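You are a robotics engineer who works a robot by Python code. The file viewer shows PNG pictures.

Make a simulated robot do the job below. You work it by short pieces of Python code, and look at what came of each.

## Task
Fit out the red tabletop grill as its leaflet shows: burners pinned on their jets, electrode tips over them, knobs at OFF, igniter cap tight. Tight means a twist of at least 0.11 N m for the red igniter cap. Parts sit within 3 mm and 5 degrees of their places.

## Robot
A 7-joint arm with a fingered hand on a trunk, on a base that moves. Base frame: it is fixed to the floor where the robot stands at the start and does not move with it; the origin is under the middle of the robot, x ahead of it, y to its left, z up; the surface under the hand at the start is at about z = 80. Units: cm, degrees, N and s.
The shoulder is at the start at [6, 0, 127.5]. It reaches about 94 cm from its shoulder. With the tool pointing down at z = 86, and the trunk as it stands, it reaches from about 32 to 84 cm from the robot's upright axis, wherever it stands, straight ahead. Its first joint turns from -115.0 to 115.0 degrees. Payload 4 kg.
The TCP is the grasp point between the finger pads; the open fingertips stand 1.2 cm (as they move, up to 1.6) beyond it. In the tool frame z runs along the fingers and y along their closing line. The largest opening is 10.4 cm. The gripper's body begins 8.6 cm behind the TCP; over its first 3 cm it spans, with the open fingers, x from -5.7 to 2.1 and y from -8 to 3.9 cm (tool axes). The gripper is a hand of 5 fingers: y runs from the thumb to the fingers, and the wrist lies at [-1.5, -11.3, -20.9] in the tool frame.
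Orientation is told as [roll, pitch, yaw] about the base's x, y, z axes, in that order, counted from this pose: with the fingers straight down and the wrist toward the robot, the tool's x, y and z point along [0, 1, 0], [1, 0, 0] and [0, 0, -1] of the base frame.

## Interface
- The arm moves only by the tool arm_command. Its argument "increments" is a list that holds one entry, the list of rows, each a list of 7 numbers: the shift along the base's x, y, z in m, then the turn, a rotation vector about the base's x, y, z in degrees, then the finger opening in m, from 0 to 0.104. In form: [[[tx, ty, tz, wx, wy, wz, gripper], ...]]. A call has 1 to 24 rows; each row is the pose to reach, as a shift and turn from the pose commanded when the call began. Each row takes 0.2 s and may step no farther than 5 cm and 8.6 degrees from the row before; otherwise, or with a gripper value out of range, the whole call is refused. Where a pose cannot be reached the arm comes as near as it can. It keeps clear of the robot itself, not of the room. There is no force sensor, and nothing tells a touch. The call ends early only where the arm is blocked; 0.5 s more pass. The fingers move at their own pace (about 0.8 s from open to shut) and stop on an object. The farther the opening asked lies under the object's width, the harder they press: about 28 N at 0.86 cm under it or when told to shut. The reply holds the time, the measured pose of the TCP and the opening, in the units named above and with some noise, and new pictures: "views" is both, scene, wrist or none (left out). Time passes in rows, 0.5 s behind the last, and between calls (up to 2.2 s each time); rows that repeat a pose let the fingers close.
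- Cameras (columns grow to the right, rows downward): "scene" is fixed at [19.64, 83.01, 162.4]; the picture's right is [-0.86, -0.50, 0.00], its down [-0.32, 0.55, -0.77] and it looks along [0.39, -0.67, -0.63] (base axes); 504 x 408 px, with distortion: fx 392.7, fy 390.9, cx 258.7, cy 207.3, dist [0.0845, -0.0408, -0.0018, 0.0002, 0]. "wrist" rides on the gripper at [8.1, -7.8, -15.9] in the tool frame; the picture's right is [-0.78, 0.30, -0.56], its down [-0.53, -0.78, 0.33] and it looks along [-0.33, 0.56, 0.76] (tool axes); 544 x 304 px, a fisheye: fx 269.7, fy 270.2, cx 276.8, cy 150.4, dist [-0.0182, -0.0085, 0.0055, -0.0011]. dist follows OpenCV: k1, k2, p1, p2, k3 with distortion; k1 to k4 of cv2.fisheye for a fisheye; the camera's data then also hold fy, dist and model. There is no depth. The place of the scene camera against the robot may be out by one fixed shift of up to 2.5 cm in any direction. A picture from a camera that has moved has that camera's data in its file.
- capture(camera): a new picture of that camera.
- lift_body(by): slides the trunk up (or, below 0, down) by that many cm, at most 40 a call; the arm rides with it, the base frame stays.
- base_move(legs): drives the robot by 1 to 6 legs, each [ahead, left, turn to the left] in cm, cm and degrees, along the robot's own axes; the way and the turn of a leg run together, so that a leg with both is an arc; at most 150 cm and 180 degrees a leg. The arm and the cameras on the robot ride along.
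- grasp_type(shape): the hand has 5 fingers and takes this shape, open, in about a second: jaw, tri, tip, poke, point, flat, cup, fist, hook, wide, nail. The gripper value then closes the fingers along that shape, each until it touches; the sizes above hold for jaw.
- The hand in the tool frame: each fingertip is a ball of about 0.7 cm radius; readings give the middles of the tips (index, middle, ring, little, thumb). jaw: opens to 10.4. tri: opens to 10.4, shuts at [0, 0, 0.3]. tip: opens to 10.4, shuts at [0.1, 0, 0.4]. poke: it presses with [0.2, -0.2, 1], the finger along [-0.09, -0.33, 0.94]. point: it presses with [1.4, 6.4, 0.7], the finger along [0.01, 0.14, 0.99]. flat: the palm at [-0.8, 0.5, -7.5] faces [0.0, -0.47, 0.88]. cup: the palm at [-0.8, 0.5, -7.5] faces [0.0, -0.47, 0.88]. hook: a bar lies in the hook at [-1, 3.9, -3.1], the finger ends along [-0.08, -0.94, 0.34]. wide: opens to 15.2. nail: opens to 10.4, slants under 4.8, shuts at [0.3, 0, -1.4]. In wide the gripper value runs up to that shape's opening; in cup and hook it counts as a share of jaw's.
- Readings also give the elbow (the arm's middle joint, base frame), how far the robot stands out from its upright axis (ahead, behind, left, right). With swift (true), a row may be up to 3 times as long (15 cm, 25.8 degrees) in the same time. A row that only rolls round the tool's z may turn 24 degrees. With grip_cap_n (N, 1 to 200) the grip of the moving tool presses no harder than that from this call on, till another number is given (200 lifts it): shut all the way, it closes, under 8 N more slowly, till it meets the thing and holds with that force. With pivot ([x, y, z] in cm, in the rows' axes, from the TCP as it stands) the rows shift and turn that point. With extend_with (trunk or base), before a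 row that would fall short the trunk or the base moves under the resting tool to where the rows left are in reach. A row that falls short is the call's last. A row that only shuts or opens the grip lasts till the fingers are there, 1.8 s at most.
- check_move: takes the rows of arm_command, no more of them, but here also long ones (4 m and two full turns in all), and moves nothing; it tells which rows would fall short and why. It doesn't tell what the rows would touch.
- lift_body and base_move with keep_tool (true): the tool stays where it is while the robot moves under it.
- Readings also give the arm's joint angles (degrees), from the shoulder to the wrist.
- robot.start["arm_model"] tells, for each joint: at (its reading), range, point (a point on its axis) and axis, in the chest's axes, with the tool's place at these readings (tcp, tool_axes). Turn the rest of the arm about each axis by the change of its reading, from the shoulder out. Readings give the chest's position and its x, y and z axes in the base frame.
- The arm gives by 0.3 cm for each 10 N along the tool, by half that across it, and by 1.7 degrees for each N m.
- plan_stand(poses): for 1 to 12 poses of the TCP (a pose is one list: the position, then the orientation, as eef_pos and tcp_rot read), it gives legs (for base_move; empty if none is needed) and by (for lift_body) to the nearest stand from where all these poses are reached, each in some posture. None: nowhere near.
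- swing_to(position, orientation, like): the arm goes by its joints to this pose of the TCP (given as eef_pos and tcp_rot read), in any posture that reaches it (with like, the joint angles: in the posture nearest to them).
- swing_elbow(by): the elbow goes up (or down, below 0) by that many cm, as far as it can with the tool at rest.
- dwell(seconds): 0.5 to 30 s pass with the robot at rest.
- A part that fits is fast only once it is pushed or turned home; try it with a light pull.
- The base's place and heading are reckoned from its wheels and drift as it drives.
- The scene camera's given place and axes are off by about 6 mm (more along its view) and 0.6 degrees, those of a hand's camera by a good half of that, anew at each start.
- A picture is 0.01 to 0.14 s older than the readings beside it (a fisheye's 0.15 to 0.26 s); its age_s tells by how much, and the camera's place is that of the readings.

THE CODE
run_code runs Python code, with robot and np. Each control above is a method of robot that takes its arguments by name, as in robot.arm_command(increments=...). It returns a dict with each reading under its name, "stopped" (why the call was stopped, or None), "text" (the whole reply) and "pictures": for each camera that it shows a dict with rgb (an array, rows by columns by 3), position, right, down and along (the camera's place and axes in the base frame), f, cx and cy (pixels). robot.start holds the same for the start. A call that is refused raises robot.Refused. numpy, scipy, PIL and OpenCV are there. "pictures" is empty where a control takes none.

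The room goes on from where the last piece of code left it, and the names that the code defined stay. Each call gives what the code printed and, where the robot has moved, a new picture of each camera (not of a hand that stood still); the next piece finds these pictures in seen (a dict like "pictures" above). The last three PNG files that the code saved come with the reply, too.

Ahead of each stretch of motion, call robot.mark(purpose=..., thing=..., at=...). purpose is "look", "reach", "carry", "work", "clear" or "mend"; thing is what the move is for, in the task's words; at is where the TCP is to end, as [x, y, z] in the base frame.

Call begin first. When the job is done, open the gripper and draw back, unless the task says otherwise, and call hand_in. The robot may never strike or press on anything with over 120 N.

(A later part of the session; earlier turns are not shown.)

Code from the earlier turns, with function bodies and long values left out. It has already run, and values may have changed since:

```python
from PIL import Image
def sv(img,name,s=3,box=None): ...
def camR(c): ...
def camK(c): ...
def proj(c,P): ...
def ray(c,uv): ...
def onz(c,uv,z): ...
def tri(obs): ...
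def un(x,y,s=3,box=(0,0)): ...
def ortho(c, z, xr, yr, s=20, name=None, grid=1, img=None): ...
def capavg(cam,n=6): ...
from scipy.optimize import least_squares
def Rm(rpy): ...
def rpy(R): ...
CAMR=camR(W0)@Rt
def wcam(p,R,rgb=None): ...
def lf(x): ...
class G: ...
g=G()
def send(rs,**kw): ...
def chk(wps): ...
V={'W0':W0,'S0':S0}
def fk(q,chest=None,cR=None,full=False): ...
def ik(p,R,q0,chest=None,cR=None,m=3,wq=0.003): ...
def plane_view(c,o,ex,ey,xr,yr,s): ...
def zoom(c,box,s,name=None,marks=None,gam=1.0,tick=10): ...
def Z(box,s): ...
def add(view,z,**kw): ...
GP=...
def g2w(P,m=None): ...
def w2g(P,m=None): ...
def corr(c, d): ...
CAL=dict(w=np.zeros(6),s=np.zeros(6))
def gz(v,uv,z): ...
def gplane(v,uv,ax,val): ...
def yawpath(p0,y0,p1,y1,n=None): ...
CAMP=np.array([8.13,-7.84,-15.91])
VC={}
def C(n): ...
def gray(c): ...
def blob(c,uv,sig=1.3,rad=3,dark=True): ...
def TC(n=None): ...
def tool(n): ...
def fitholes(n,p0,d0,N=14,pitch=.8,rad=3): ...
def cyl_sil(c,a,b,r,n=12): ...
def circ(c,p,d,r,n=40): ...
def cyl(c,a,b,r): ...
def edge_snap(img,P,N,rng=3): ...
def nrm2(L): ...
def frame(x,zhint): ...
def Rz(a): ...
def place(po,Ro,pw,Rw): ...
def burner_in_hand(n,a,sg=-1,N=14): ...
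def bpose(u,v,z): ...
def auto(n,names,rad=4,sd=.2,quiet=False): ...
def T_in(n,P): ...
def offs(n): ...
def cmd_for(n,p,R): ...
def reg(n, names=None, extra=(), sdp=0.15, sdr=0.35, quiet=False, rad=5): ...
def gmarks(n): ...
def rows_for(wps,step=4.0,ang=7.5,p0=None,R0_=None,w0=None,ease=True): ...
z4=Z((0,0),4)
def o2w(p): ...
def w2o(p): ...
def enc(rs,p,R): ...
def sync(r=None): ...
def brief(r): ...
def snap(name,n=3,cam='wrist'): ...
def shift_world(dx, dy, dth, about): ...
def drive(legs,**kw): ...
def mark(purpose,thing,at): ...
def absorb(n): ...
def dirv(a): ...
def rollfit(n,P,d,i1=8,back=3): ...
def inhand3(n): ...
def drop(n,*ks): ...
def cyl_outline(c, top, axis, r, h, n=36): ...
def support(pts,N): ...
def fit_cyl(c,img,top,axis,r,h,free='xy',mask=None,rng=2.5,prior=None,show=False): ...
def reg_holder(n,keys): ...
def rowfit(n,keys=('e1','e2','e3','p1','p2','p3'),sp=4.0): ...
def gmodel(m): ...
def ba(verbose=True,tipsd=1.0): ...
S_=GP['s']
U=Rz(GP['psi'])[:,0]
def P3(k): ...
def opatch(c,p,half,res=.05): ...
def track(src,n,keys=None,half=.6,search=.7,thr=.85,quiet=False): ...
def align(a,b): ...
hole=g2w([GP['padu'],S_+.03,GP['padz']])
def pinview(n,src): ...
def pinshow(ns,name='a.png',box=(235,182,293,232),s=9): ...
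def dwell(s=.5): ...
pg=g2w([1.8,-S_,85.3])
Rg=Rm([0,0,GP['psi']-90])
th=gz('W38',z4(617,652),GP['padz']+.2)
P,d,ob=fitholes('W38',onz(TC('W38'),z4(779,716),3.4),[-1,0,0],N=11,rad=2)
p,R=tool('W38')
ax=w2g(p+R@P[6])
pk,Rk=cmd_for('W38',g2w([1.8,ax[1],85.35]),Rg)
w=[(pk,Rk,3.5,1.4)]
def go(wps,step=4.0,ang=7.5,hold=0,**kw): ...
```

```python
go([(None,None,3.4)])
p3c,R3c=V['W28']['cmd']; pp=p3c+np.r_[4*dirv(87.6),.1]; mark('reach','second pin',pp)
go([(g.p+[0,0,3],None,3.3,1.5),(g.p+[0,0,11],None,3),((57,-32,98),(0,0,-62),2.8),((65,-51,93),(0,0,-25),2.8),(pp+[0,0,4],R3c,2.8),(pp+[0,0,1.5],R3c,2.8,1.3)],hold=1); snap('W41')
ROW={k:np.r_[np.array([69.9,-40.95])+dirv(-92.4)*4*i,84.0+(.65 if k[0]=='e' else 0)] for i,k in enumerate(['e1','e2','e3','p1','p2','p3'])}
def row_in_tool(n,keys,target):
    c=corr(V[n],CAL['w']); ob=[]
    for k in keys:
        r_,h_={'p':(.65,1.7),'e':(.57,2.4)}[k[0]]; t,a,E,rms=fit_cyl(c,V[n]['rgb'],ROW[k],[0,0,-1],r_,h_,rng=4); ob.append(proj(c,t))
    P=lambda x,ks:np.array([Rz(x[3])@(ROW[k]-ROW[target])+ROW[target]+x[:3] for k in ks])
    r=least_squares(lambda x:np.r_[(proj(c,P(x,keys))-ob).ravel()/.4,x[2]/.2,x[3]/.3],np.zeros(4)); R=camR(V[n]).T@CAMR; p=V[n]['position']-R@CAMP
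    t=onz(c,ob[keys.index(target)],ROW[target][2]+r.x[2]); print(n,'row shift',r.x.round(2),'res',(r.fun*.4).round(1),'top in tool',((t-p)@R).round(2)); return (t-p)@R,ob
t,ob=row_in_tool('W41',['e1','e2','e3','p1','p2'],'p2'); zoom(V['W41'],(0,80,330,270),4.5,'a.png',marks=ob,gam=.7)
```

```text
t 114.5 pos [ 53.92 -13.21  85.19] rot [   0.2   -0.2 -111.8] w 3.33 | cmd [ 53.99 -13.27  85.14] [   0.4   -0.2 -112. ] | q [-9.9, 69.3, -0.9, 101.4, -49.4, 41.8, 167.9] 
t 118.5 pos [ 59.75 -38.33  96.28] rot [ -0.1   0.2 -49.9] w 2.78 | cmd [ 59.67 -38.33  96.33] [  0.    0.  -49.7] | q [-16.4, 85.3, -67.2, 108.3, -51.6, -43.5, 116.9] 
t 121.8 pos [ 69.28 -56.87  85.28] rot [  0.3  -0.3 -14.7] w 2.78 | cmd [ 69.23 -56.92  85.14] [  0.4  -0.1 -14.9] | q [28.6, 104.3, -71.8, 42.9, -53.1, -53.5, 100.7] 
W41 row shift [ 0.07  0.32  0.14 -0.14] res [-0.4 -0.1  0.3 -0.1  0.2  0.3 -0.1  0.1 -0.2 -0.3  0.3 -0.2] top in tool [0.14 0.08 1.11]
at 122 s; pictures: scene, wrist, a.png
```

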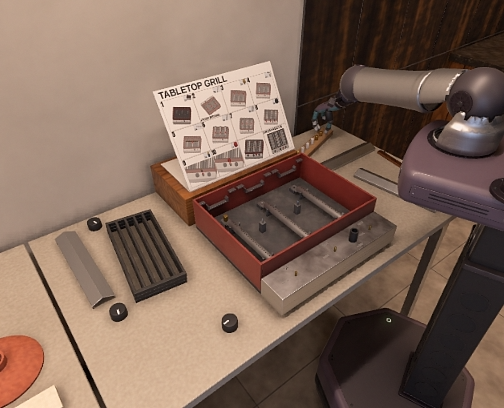

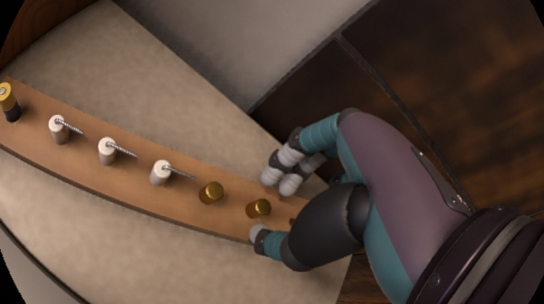

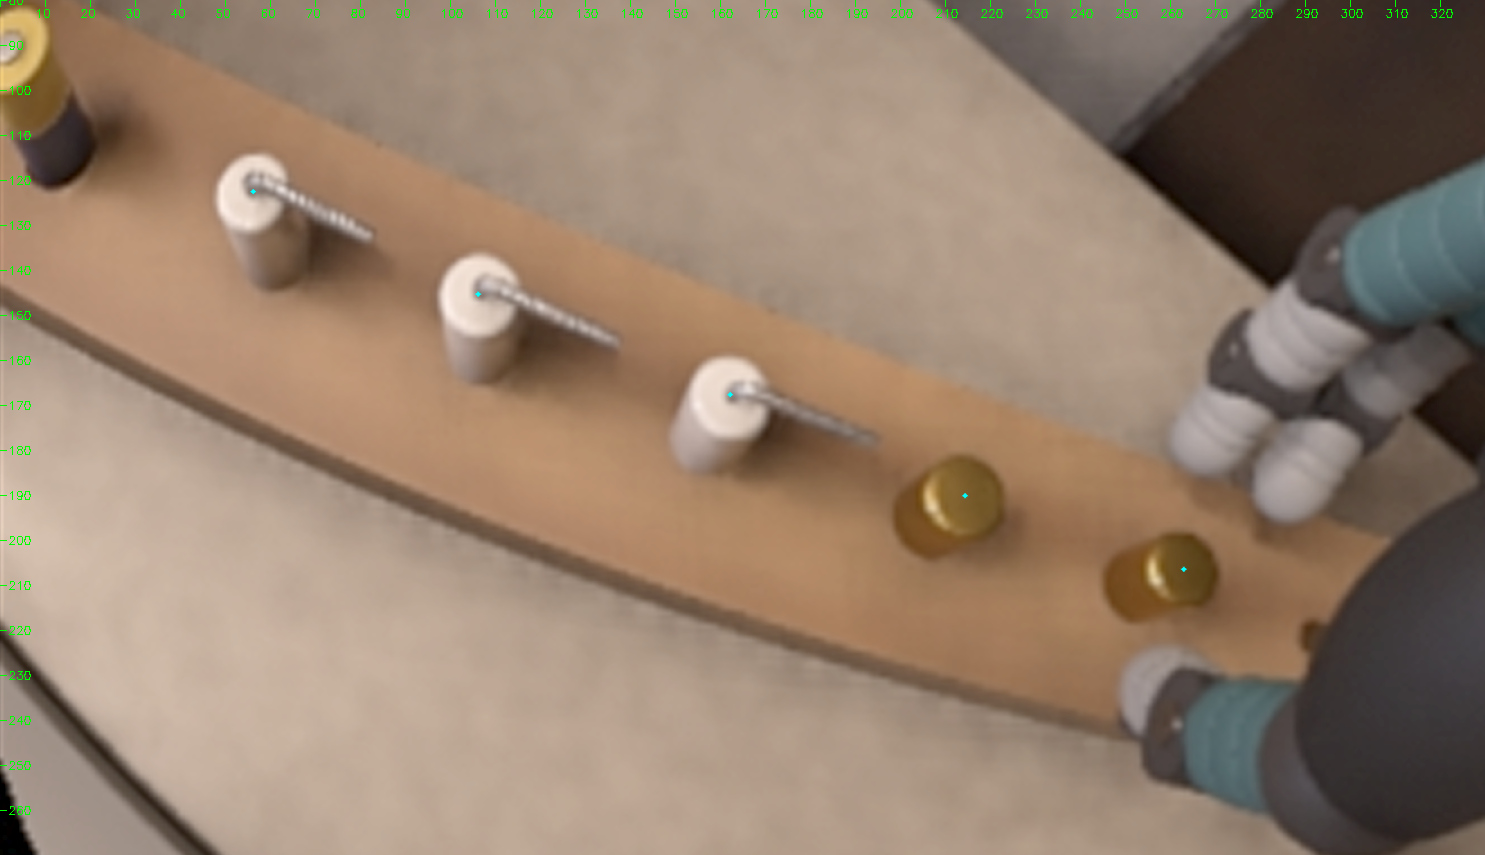

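```python
go([(g.p+g.R@(t-[-.03,.15,-.3]),None,2.8,1)]); go([(None,None,0)],grip_cap_n=15); print(g.last['fingertips'])
hole=g2w([GP['padu'],0,GP['padz']]); mark('carry','second pin',hole+[0,0,1.7])
Rp=Rm([0,-2,GP['psi']-85]); pM=hole+[.2,-.1,4.6]
w=[(g.p+[0,0,2],None,0,.8),(g.p+[-.5,.5,5],None,0,2),((64,-48,96),(0,0,-30),0),((58,-30,99),(0,0,-58),0),((61,-13,98),(0,0,-92),0),(pM+[-.5,0,6],Rp,0),(pM,Rp,0,2.5)]
chk(w)
```

```text
t 122.7 pos [ 69.2  -56.75  83.75] rot [  0.3  -0.2 -14.7] w 2.78 | cmd [ 69.21 -56.73  83.73] [  0.4  -0.1 -14.9] | q [29.3, 105.6, -71.3, 41.2, -52.8, -52.1, 100.6] 
t 124.5 pos [ 69.21 -56.74  83.74] rot [  0.3  -0.3 -14.7] w 0.51 | cmd [ 69.21 -56.73  83.73] [  0.4  -0.1 -14.9] | q [29.2, 105.6, -71.2, 41.2, -52.8, -52.1, 100.5] 
[[0.97, 0.45, 0.35], [-0.87, 1.02, 0.35], [-2.47, -0.69, -6.18], [-3.61, -0.74, -6.62], [0.09, -1.19, 0.18]]
every row is in reach
fingertips at the last pose, as now bent (base frame): [[67.8, -4.1, 88.2], [65.9, -4.2, 88.2], [64.9, -1.8, 94.7], [63.9, -1.5, 95.2], [67.5, -2.4, 88.3]]
at 125 s; pictures: scene, wrist
```

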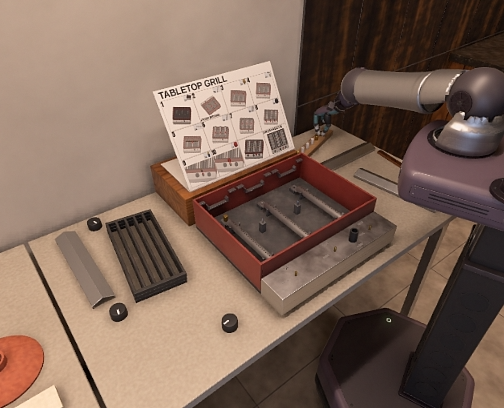

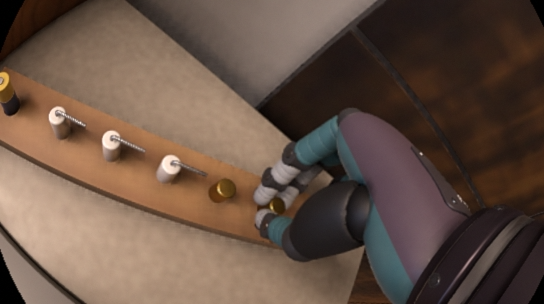

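```python
snap('W42'); go(w[:2]); snap('W43'); print(g.last['fingertips']); T=TC()
Image.fromarray(np.hstack([zoom(V[n],(235,170,305,240),11,gam=.6,marks=cyl(T,[0,.15,-.3],[0,.15,1.5],.65)+cyl(T,[0,.15,1.5],[0,.15,2.75],.26)) for n in['W42','W43']])).save('a.png'); zoom(V['W43'],(235,170,305,240),14,'b.png',gam=.6)
```

```text
t 126.2 pos [ 68.8  -56.35  88.76] rot [  0.3  -0.2 -14.7] w 0.51 | cmd [ 68.71 -56.23  88.73] [  0.4  -0.1 -14.9] | q [25.0, 101.0, -72.8, 50.5, -52.7, -57.6, 99.6] 
[[0.94, 0.45, 0.43], [-1.01, 1.03, 0.39], [-2.54, -0.44, -6.54], [-3.75, -0.46, -7.12], [-0.02, -1.07, 0.18]]
at 126 s; pictures: scene, wrist, a.png, b.png
```

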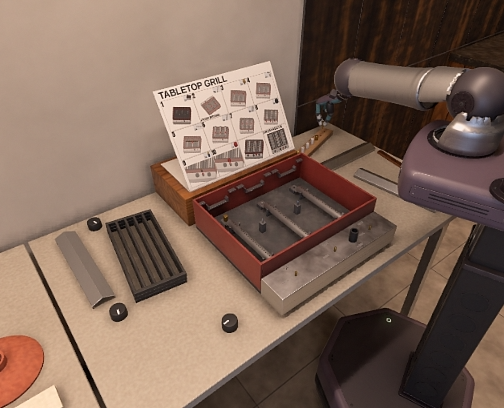

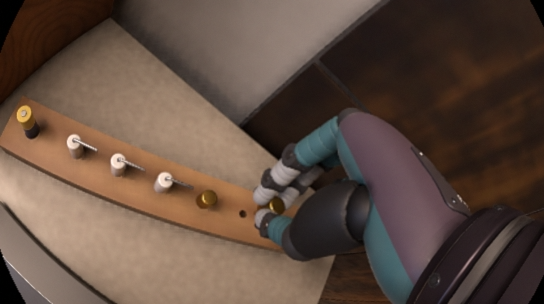

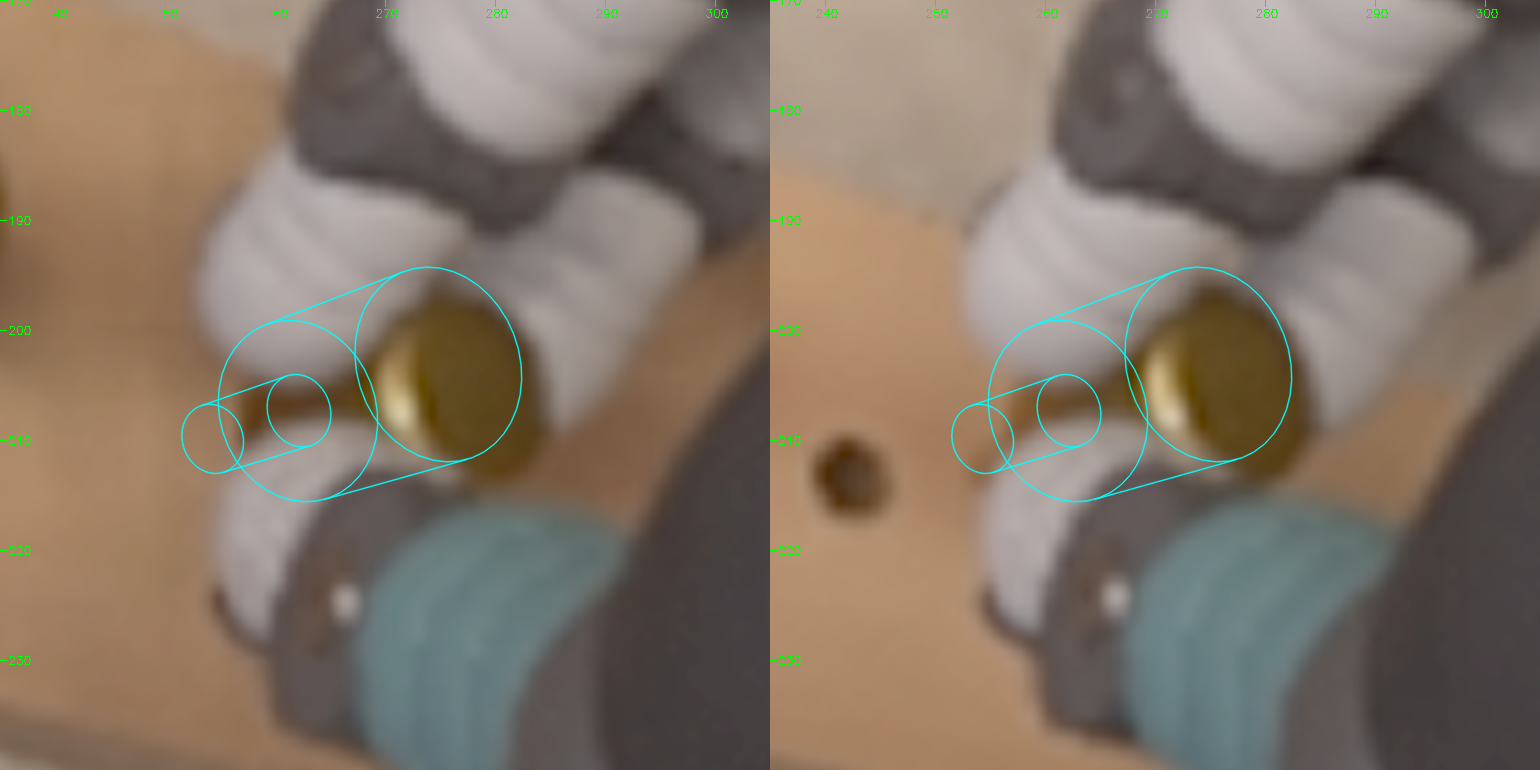

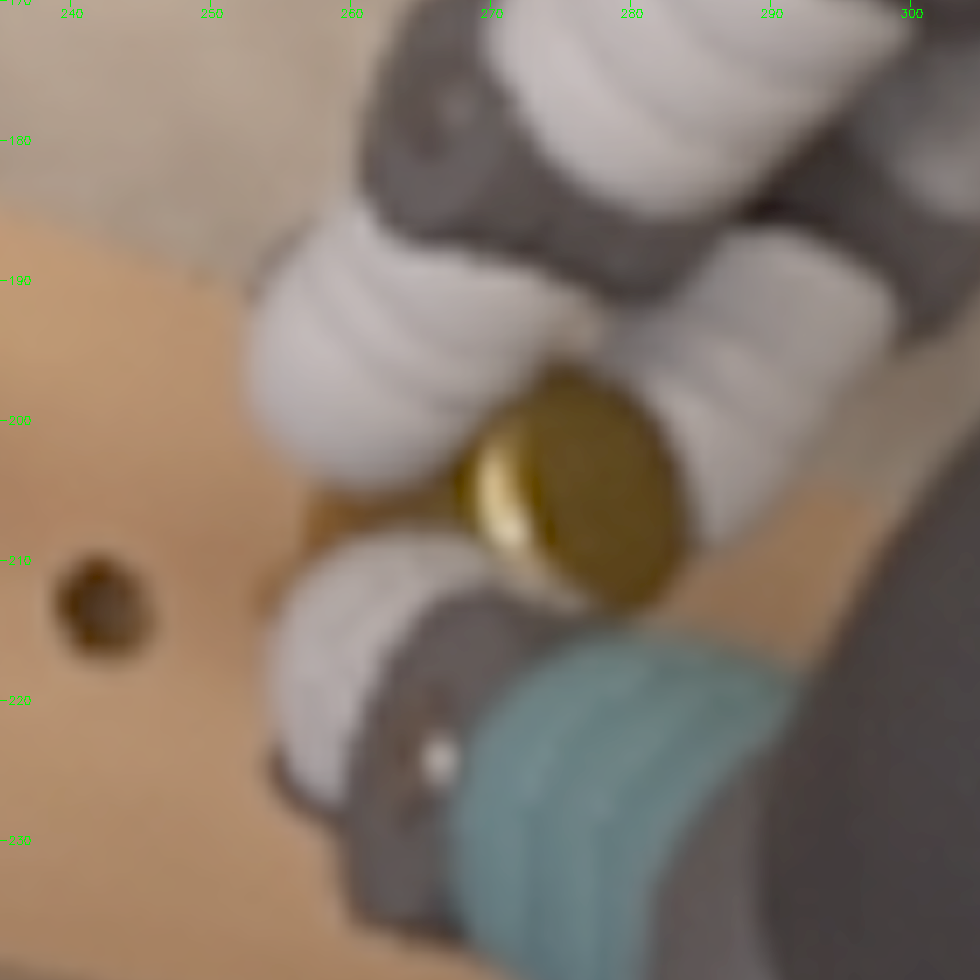

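```python
go(w[2:],hold=1); snap('W44'); print(g.last['fingertips']); VC['W44']=np.zeros(6); track(['W24','W30','W38','W31'],'W44',keys=[k for k in gmodel(GP) if k[0]=='g']+['lfBR','lfBL']); reg('W44')
zoom(V['W44'],(0,0,400,304),4,'a.png',marks=gmarks('W44'),gam=.7); zoom(V['W44'],(215,170,305,240),14,'b.png',gam=.6,marks=[circ(C('W44'),hole+[0,0,.2],[0,0,1],.37)])
```

```text
t 132.7 pos [67.01 -3.43 88.51] rot [   0.    -2.1 -107. ] w 0.03 | cmd [67.   -3.44 88.52] [   0.    -2.  -106.8] | q [-39.7, 80.1, -34.9, 72.9, 6.9, 58.1, 125.5] 
[[0.99, 0.36, 0.43], [-0.84, -0.05, 0.26], [-2.54, -0.44, -6.54], [-3.75, -0.46, -7.12], [0.09, -0.21, 0.06]]
tracked {'gBL3': 0.96, 'gBM0': 0.97, 'gBM1': 0.95, 'gBR2': 0.93, 'gBR0': 0.86}
W44 reg [ 0.05  0.22  0.02 -0.14 -0.01 -0.23] res {'gBL3': [0.1, -0.2], 'gBM1': [0.2, -0.7], 'gBM0': [-0.2, 1.4], 'gBR2': [0.0, -0.2], 'gBR0': [-0.1, 0.3]} offs [ 0.31 -0.3  -0.07] [-0.13 -0.4  -0.04]
at 133 s; pictures: scene, wrist, a.png, b.png
```

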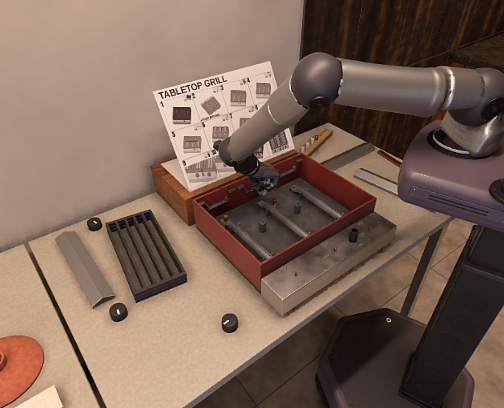

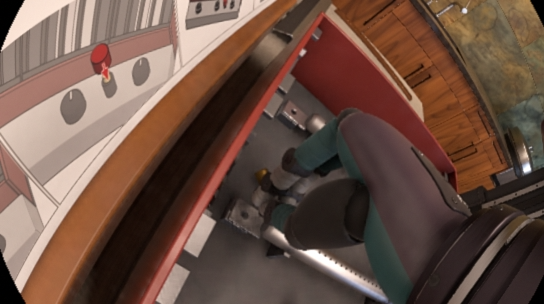

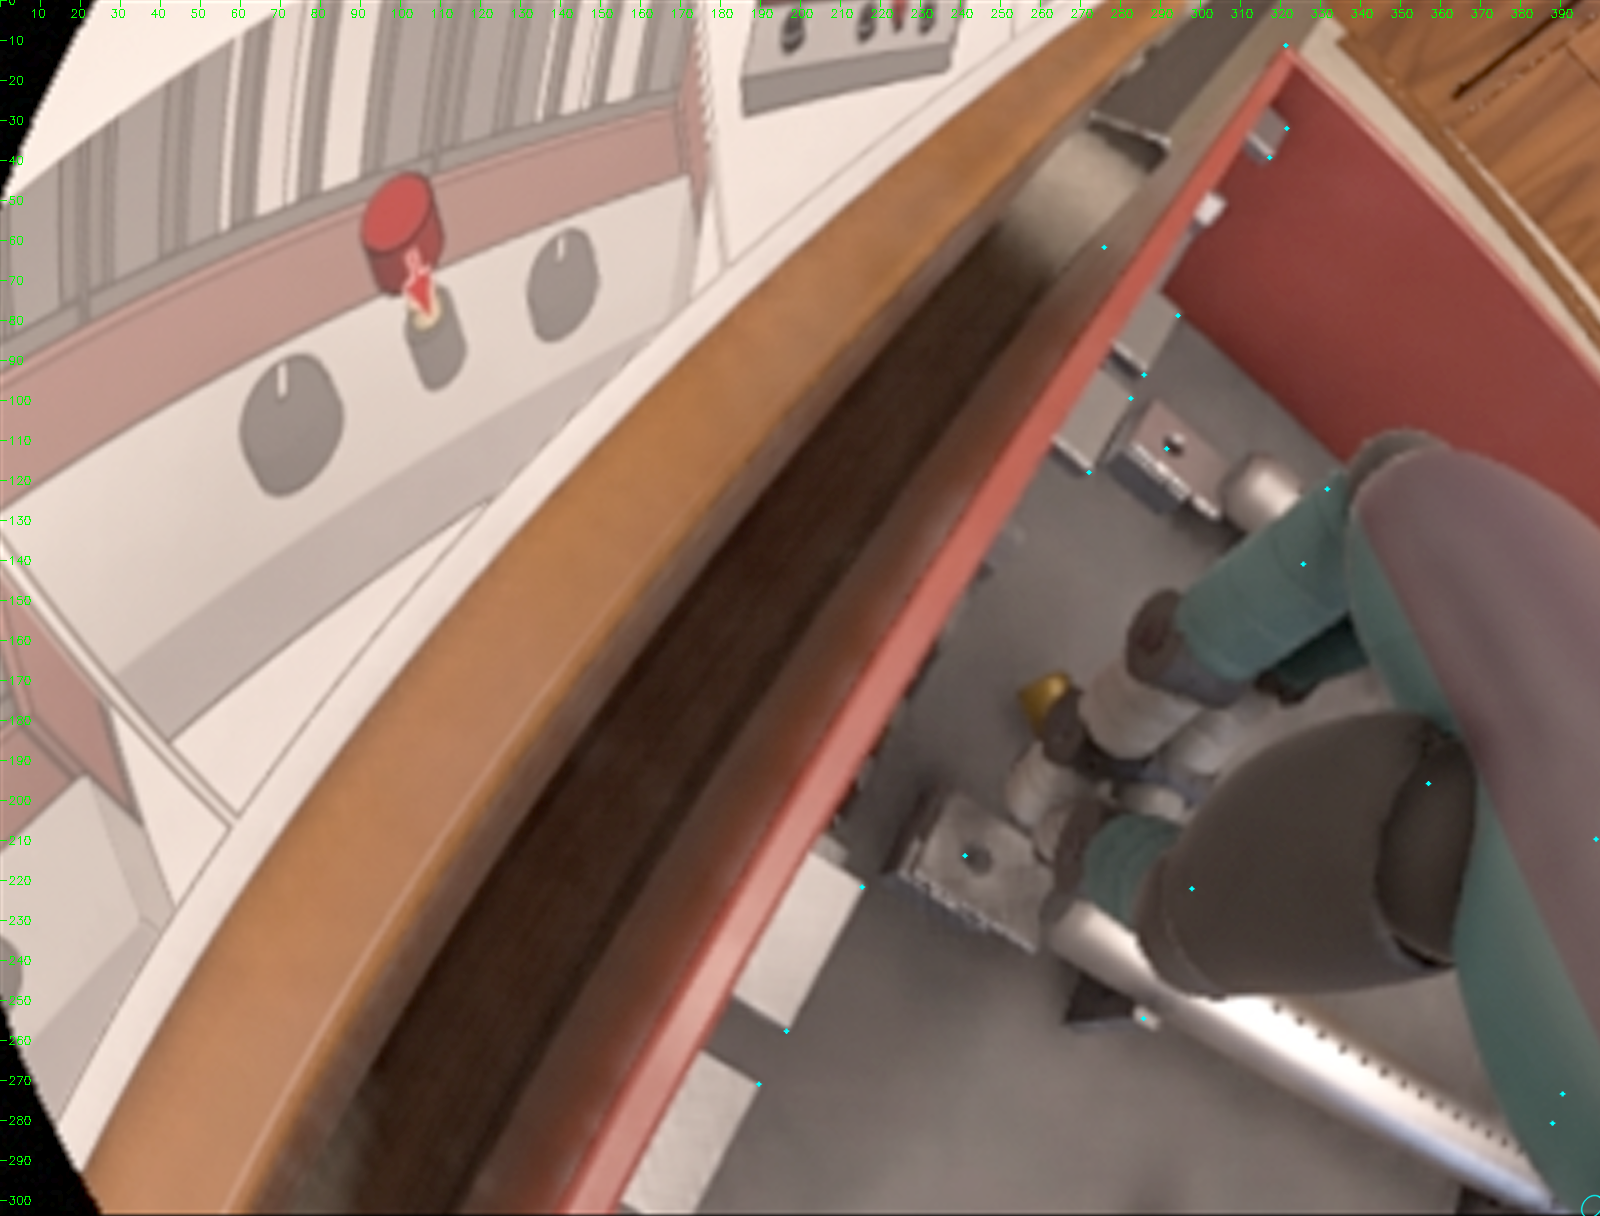

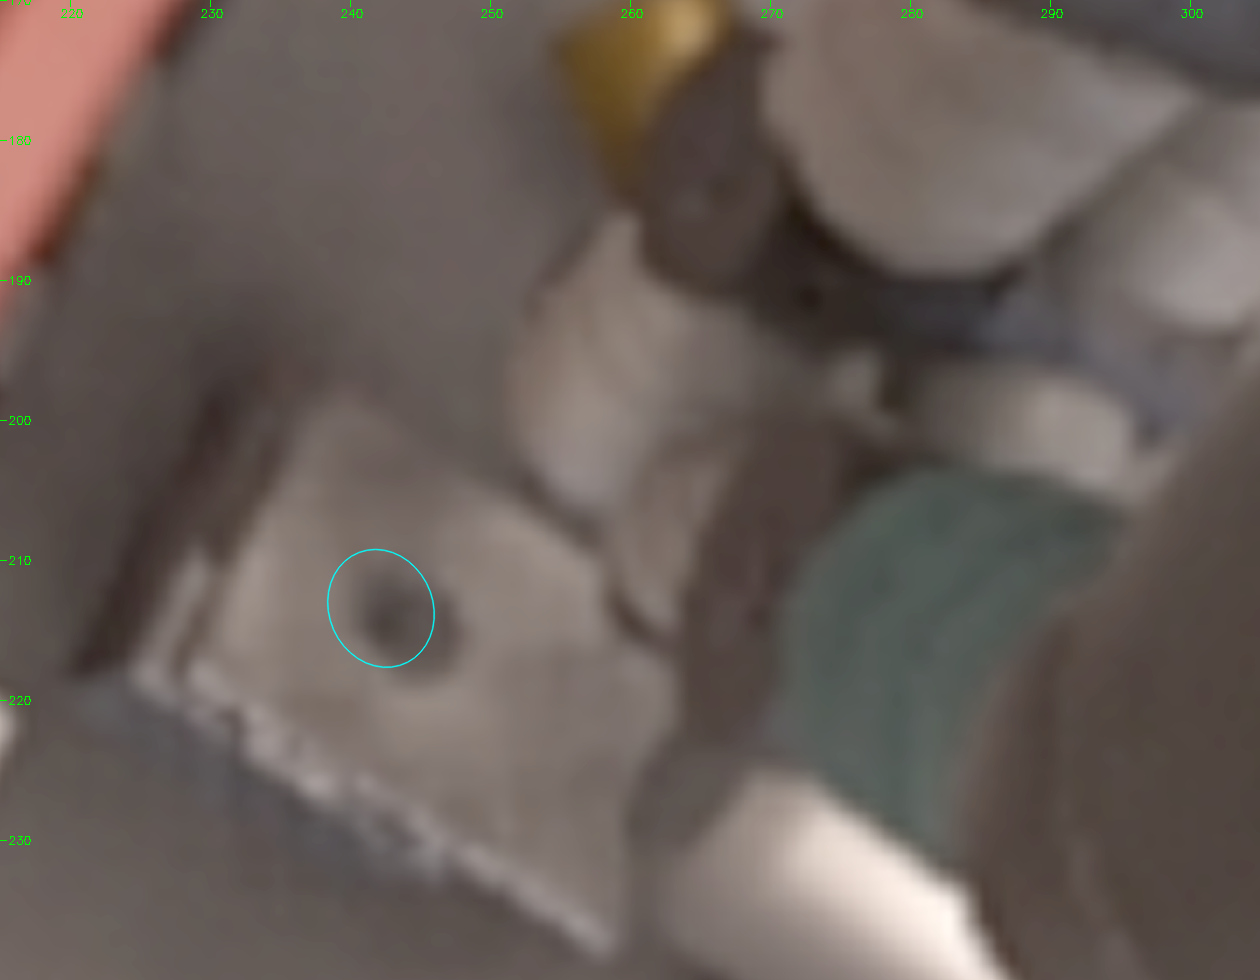

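```python
snap('S44',8,'scene'); zoom(V['S44'],(240,170,320,230),16,'a.png',gam=.6)
zoom(V['W44'],(230,140,310,210),14,'b.png',gam=.6); print(gz('W44',(262,175),83.5))
```

```text
[10.373 -4.816 83.5  ]
at 133 s; pictures: a.png, b.png
```

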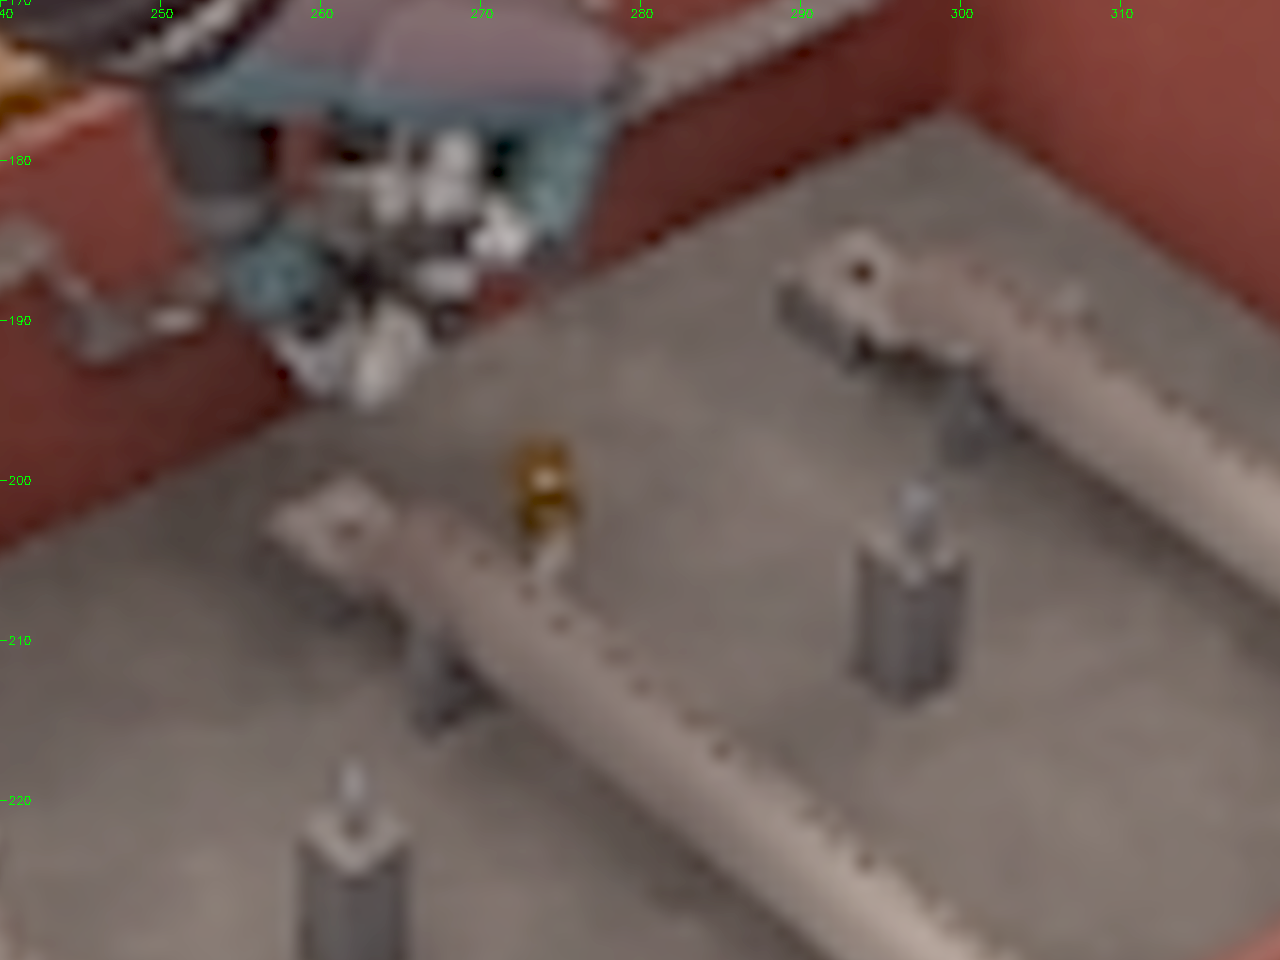

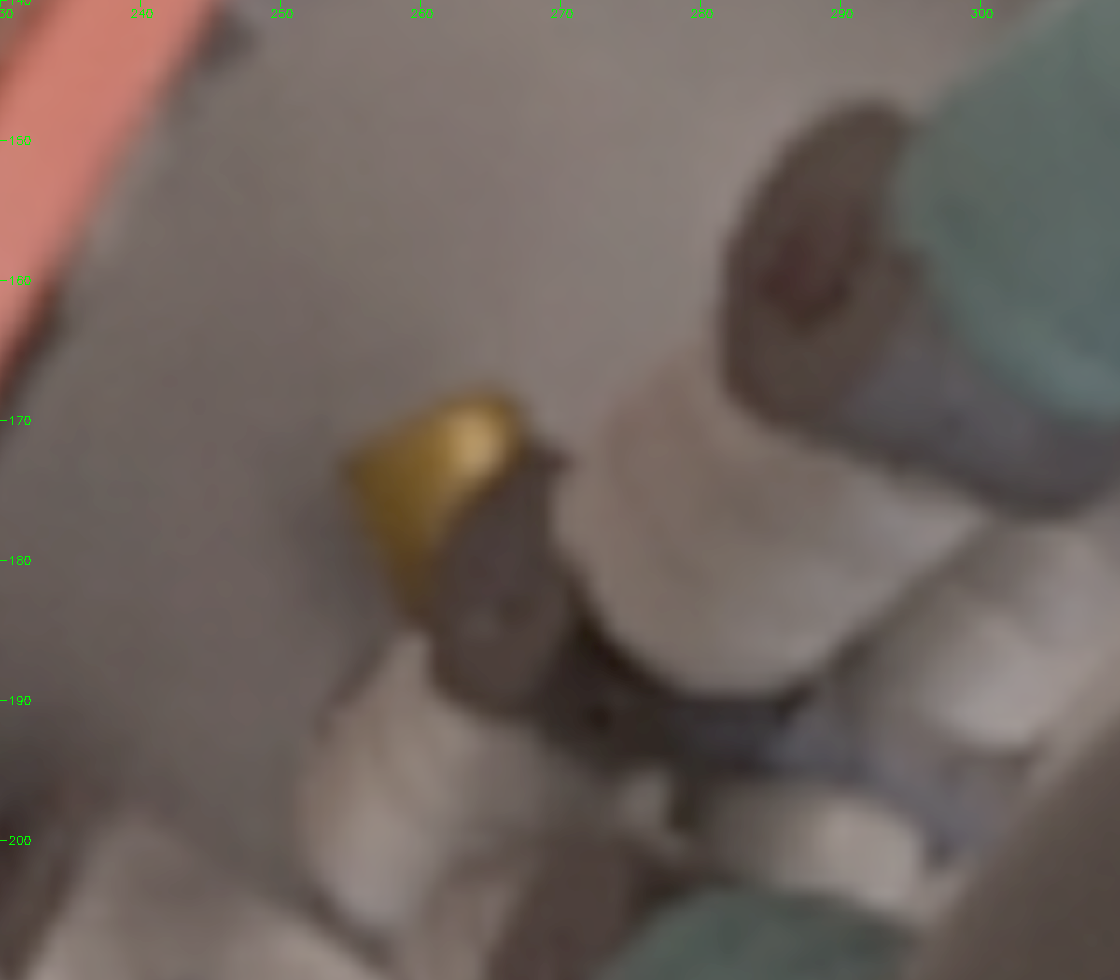

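```python
mark('mend','dropped pin',g2w([10,-4.6,84]))
w=[(g2w([9.5,-3.5,93]),(0,0,-125),None)]; chk(w+[(g2w([10,-4.6,84]),(0,0,-150))])
go(w)
def shape(s):
    r=robot.grasp_type(shape=s); g.last=r; g.w=10.4; print(r['fingertips'],r['width']); return r
shape('tip'); snap('W45'); snap('S45',6,'scene'); VC['W45']=np.zeros(6); track(['W24','W30','W38','W44'],'W45',keys=[k for k in gmodel(GP) if k[0]=='g']+['lfBR','lfBL']); reg('W45')
zoom(V['W45'],(0,0,400,304),4,'a.png',marks=gmarks('W45'),gam=.7); zoom(V['W45'],(190,150,290,240),13,'b.png',gam=.7)
```

```text
every row is in reach
fingertips at the last pose, as now bent (base frame): [[64.7, -8.3, 83.6], [64.1, -6.7, 83.7], [63.6, -5.0, 90.6], [63.1, -3.9, 91.1], [64.7, -7.3, 83.9]]
t 134.0 pos [64.33 -6.09 92.96] rot [  -0.1    0.1 -124.8] w 0.03 | cmd [64.41 -6.15 93.  ] [   0.    0. -125.] | q [-36.3, 73.0, -36.0, 78.7, 12.5, 64.1, 130.6] 
[[0.17, 5.47, 0.39], [-0.89, -0.61, -4.48], [-2.5, -0.68, -5.64], [-3.66, -0.82, -6.56], [-0.01, -5.38, 0.25]] 9.22
tracked {'gBR3': 0.97, 'gBR2': 0.96, 'gBR0': 0.96, 'gBM3': 0.97}
W45 reg [ 0.11 -0.    0.01 -0.08  0.15 -0.07] res {'gBR3': [-0.2, 0.6], 'gBR2': [0.2, -0.6], 'gBR0': [-0.0, -0.3], 'gBM3': [0.0, 0.4]} offs [ 0.23 -0.2  -0.06] [-0.31 -0.38 -0.42]
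at 137 s; pictures: scene, wrist, a.png, b.png
```

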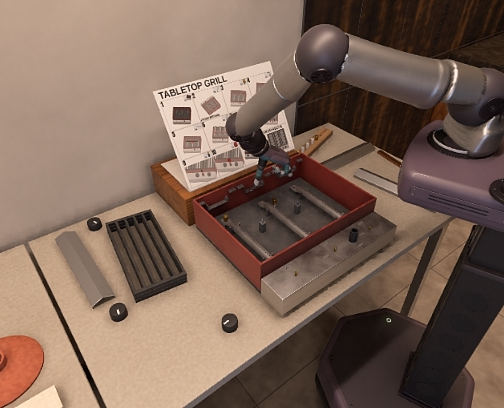

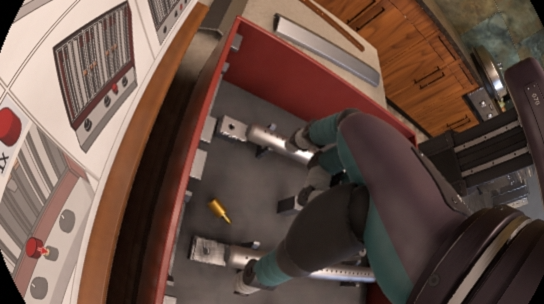

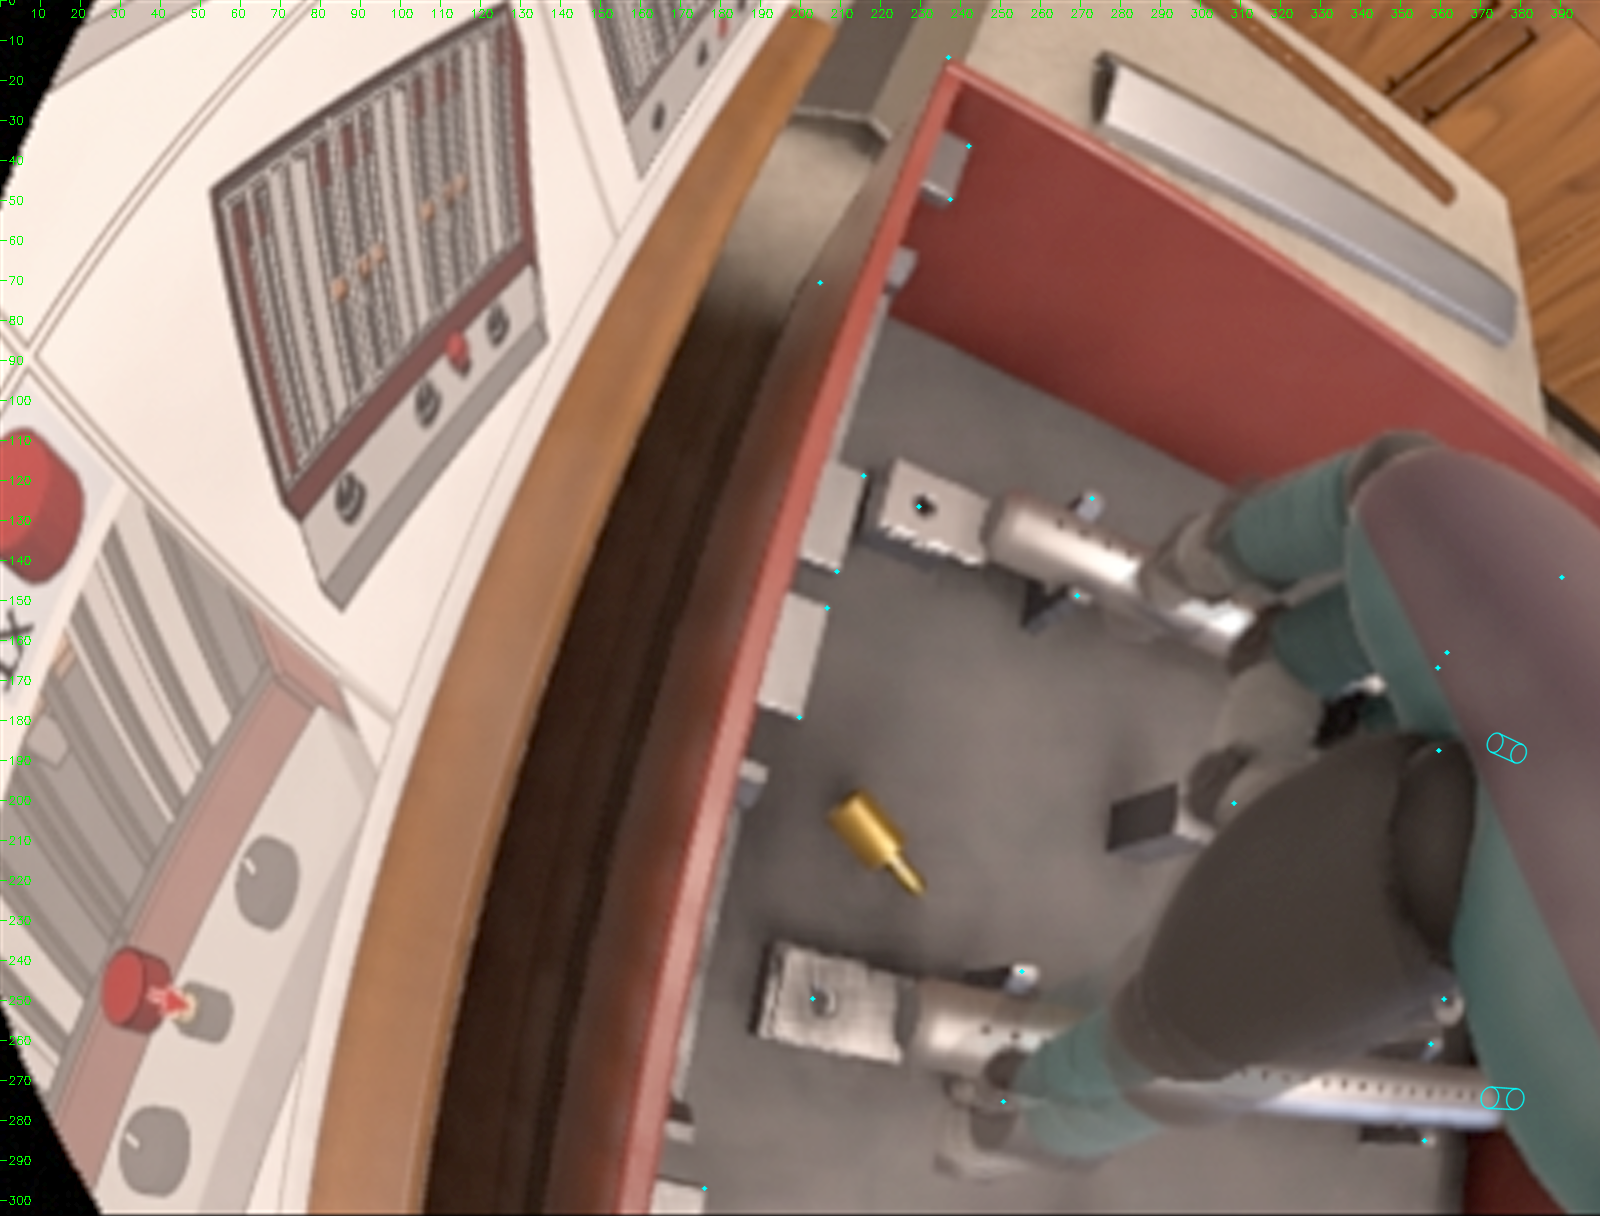

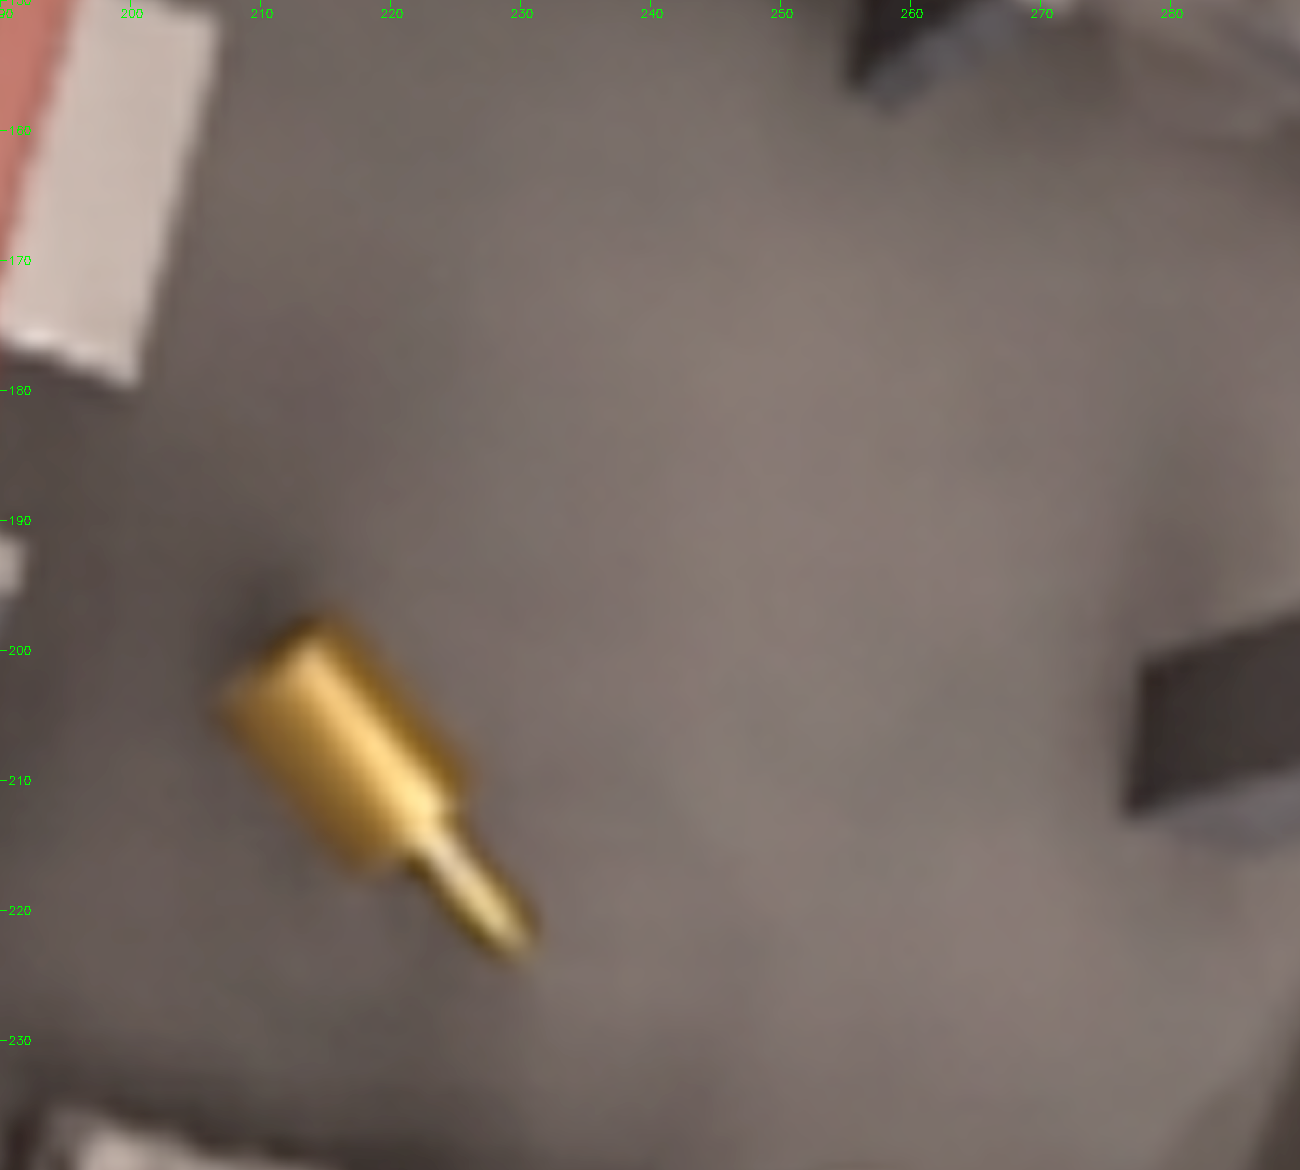

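```python
zz=Z((190,150),13); fl=GP['padz']-1.1
a=gz('W45',zz(276,662),fl+.65); b=gz('W45',zz(527,953),fl+.65); hb=gz('W45',zz(412,828),fl+.65); print(a,b,hb,np.linalg.norm(b-a),np.linalg.norm(hb-a),np.degrees(np.arctan2(*(b-a)[[1,0]])))
print('tri',w2g(tri([(C('W45'),zz(340,745)),(C('S45'),Z((240,170),16)(546,485))])[0]))
T=TC()
def onx(uv,x):
    r=ray(T,uv); return (T['position']+r*(x-T['position'][0])/r[0]).round(1)
print('index closed', onx((272.5,163),1.55),onx((295,139),1.7),onx((352,118),2.0))
print('index 3.4', onx((275.5,153),1.55),onx((297.5,132),1.7))
print('thumb closed',onx((267,229),.8),onx((293,245),1.0),onx((355,212),1.0))
print('tip middle',onx((311,162),-.1),onx((304,196),-.2))
print('thumb 3.4',onx((261,243),.8),onx((290,255),1.0))
cs=C('S10'); p,R=tool('W10'); mk=[]
zoom(V['S10'],(295,125,385,215),12,'a.png',gam=.6,marks=[proj(cs,p+R@np.array(t)) for t in[[.85,1.5,.4],[.85,2.8,-1.4],[.85,3.3,-3.9],[1.1,2.5,-8],[-.9,3.3,-3.9],[-.9,2.6,-8.3],[-2.8,2.4,-8.2],[-4.6,1.8,-8.4],[0,-3,-1.6],[0,-3.8,-4.5],[0,-3.5,-8.5],[8.1,-7.8,-15.9]]])
zoom(V['S45'],(220,105,310,195),12,'b.png',gam=.6); zoom(V['S38'],(275,125,365,215),12,'c.png',gam=.6)
```

```text
[10.677 -5.127 83.471] [ 8.114 -3.414 83.471] [ 9.28  -4.148 83.471] 3.0824205464699945 1.7055441614553069 146.2388872941754
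tri [ 9.979 -4.676 83.422]
index closed [ 1.5  2.5 -0.9] [ 1.7  3.5 -3.4] [ 2.   1.8 -9.1]
index 3.4 [ 1.5  3.5 -0.8] [ 1.7  4.1 -3.4]
thumb closed [ 0.8 -2.5 -2. ] [ 1.  -3.9 -5.5] [ 1.  -2.8 -9.2]
tip middle [-0.1  2.8 -3.2] [-0.2  0.1 -3.4]
thumb 3.4 [ 0.8 -3.4 -1.9] [ 1.  -4.4 -5.5]
at 137 s; pictures: a.png, b.png, c.png
```

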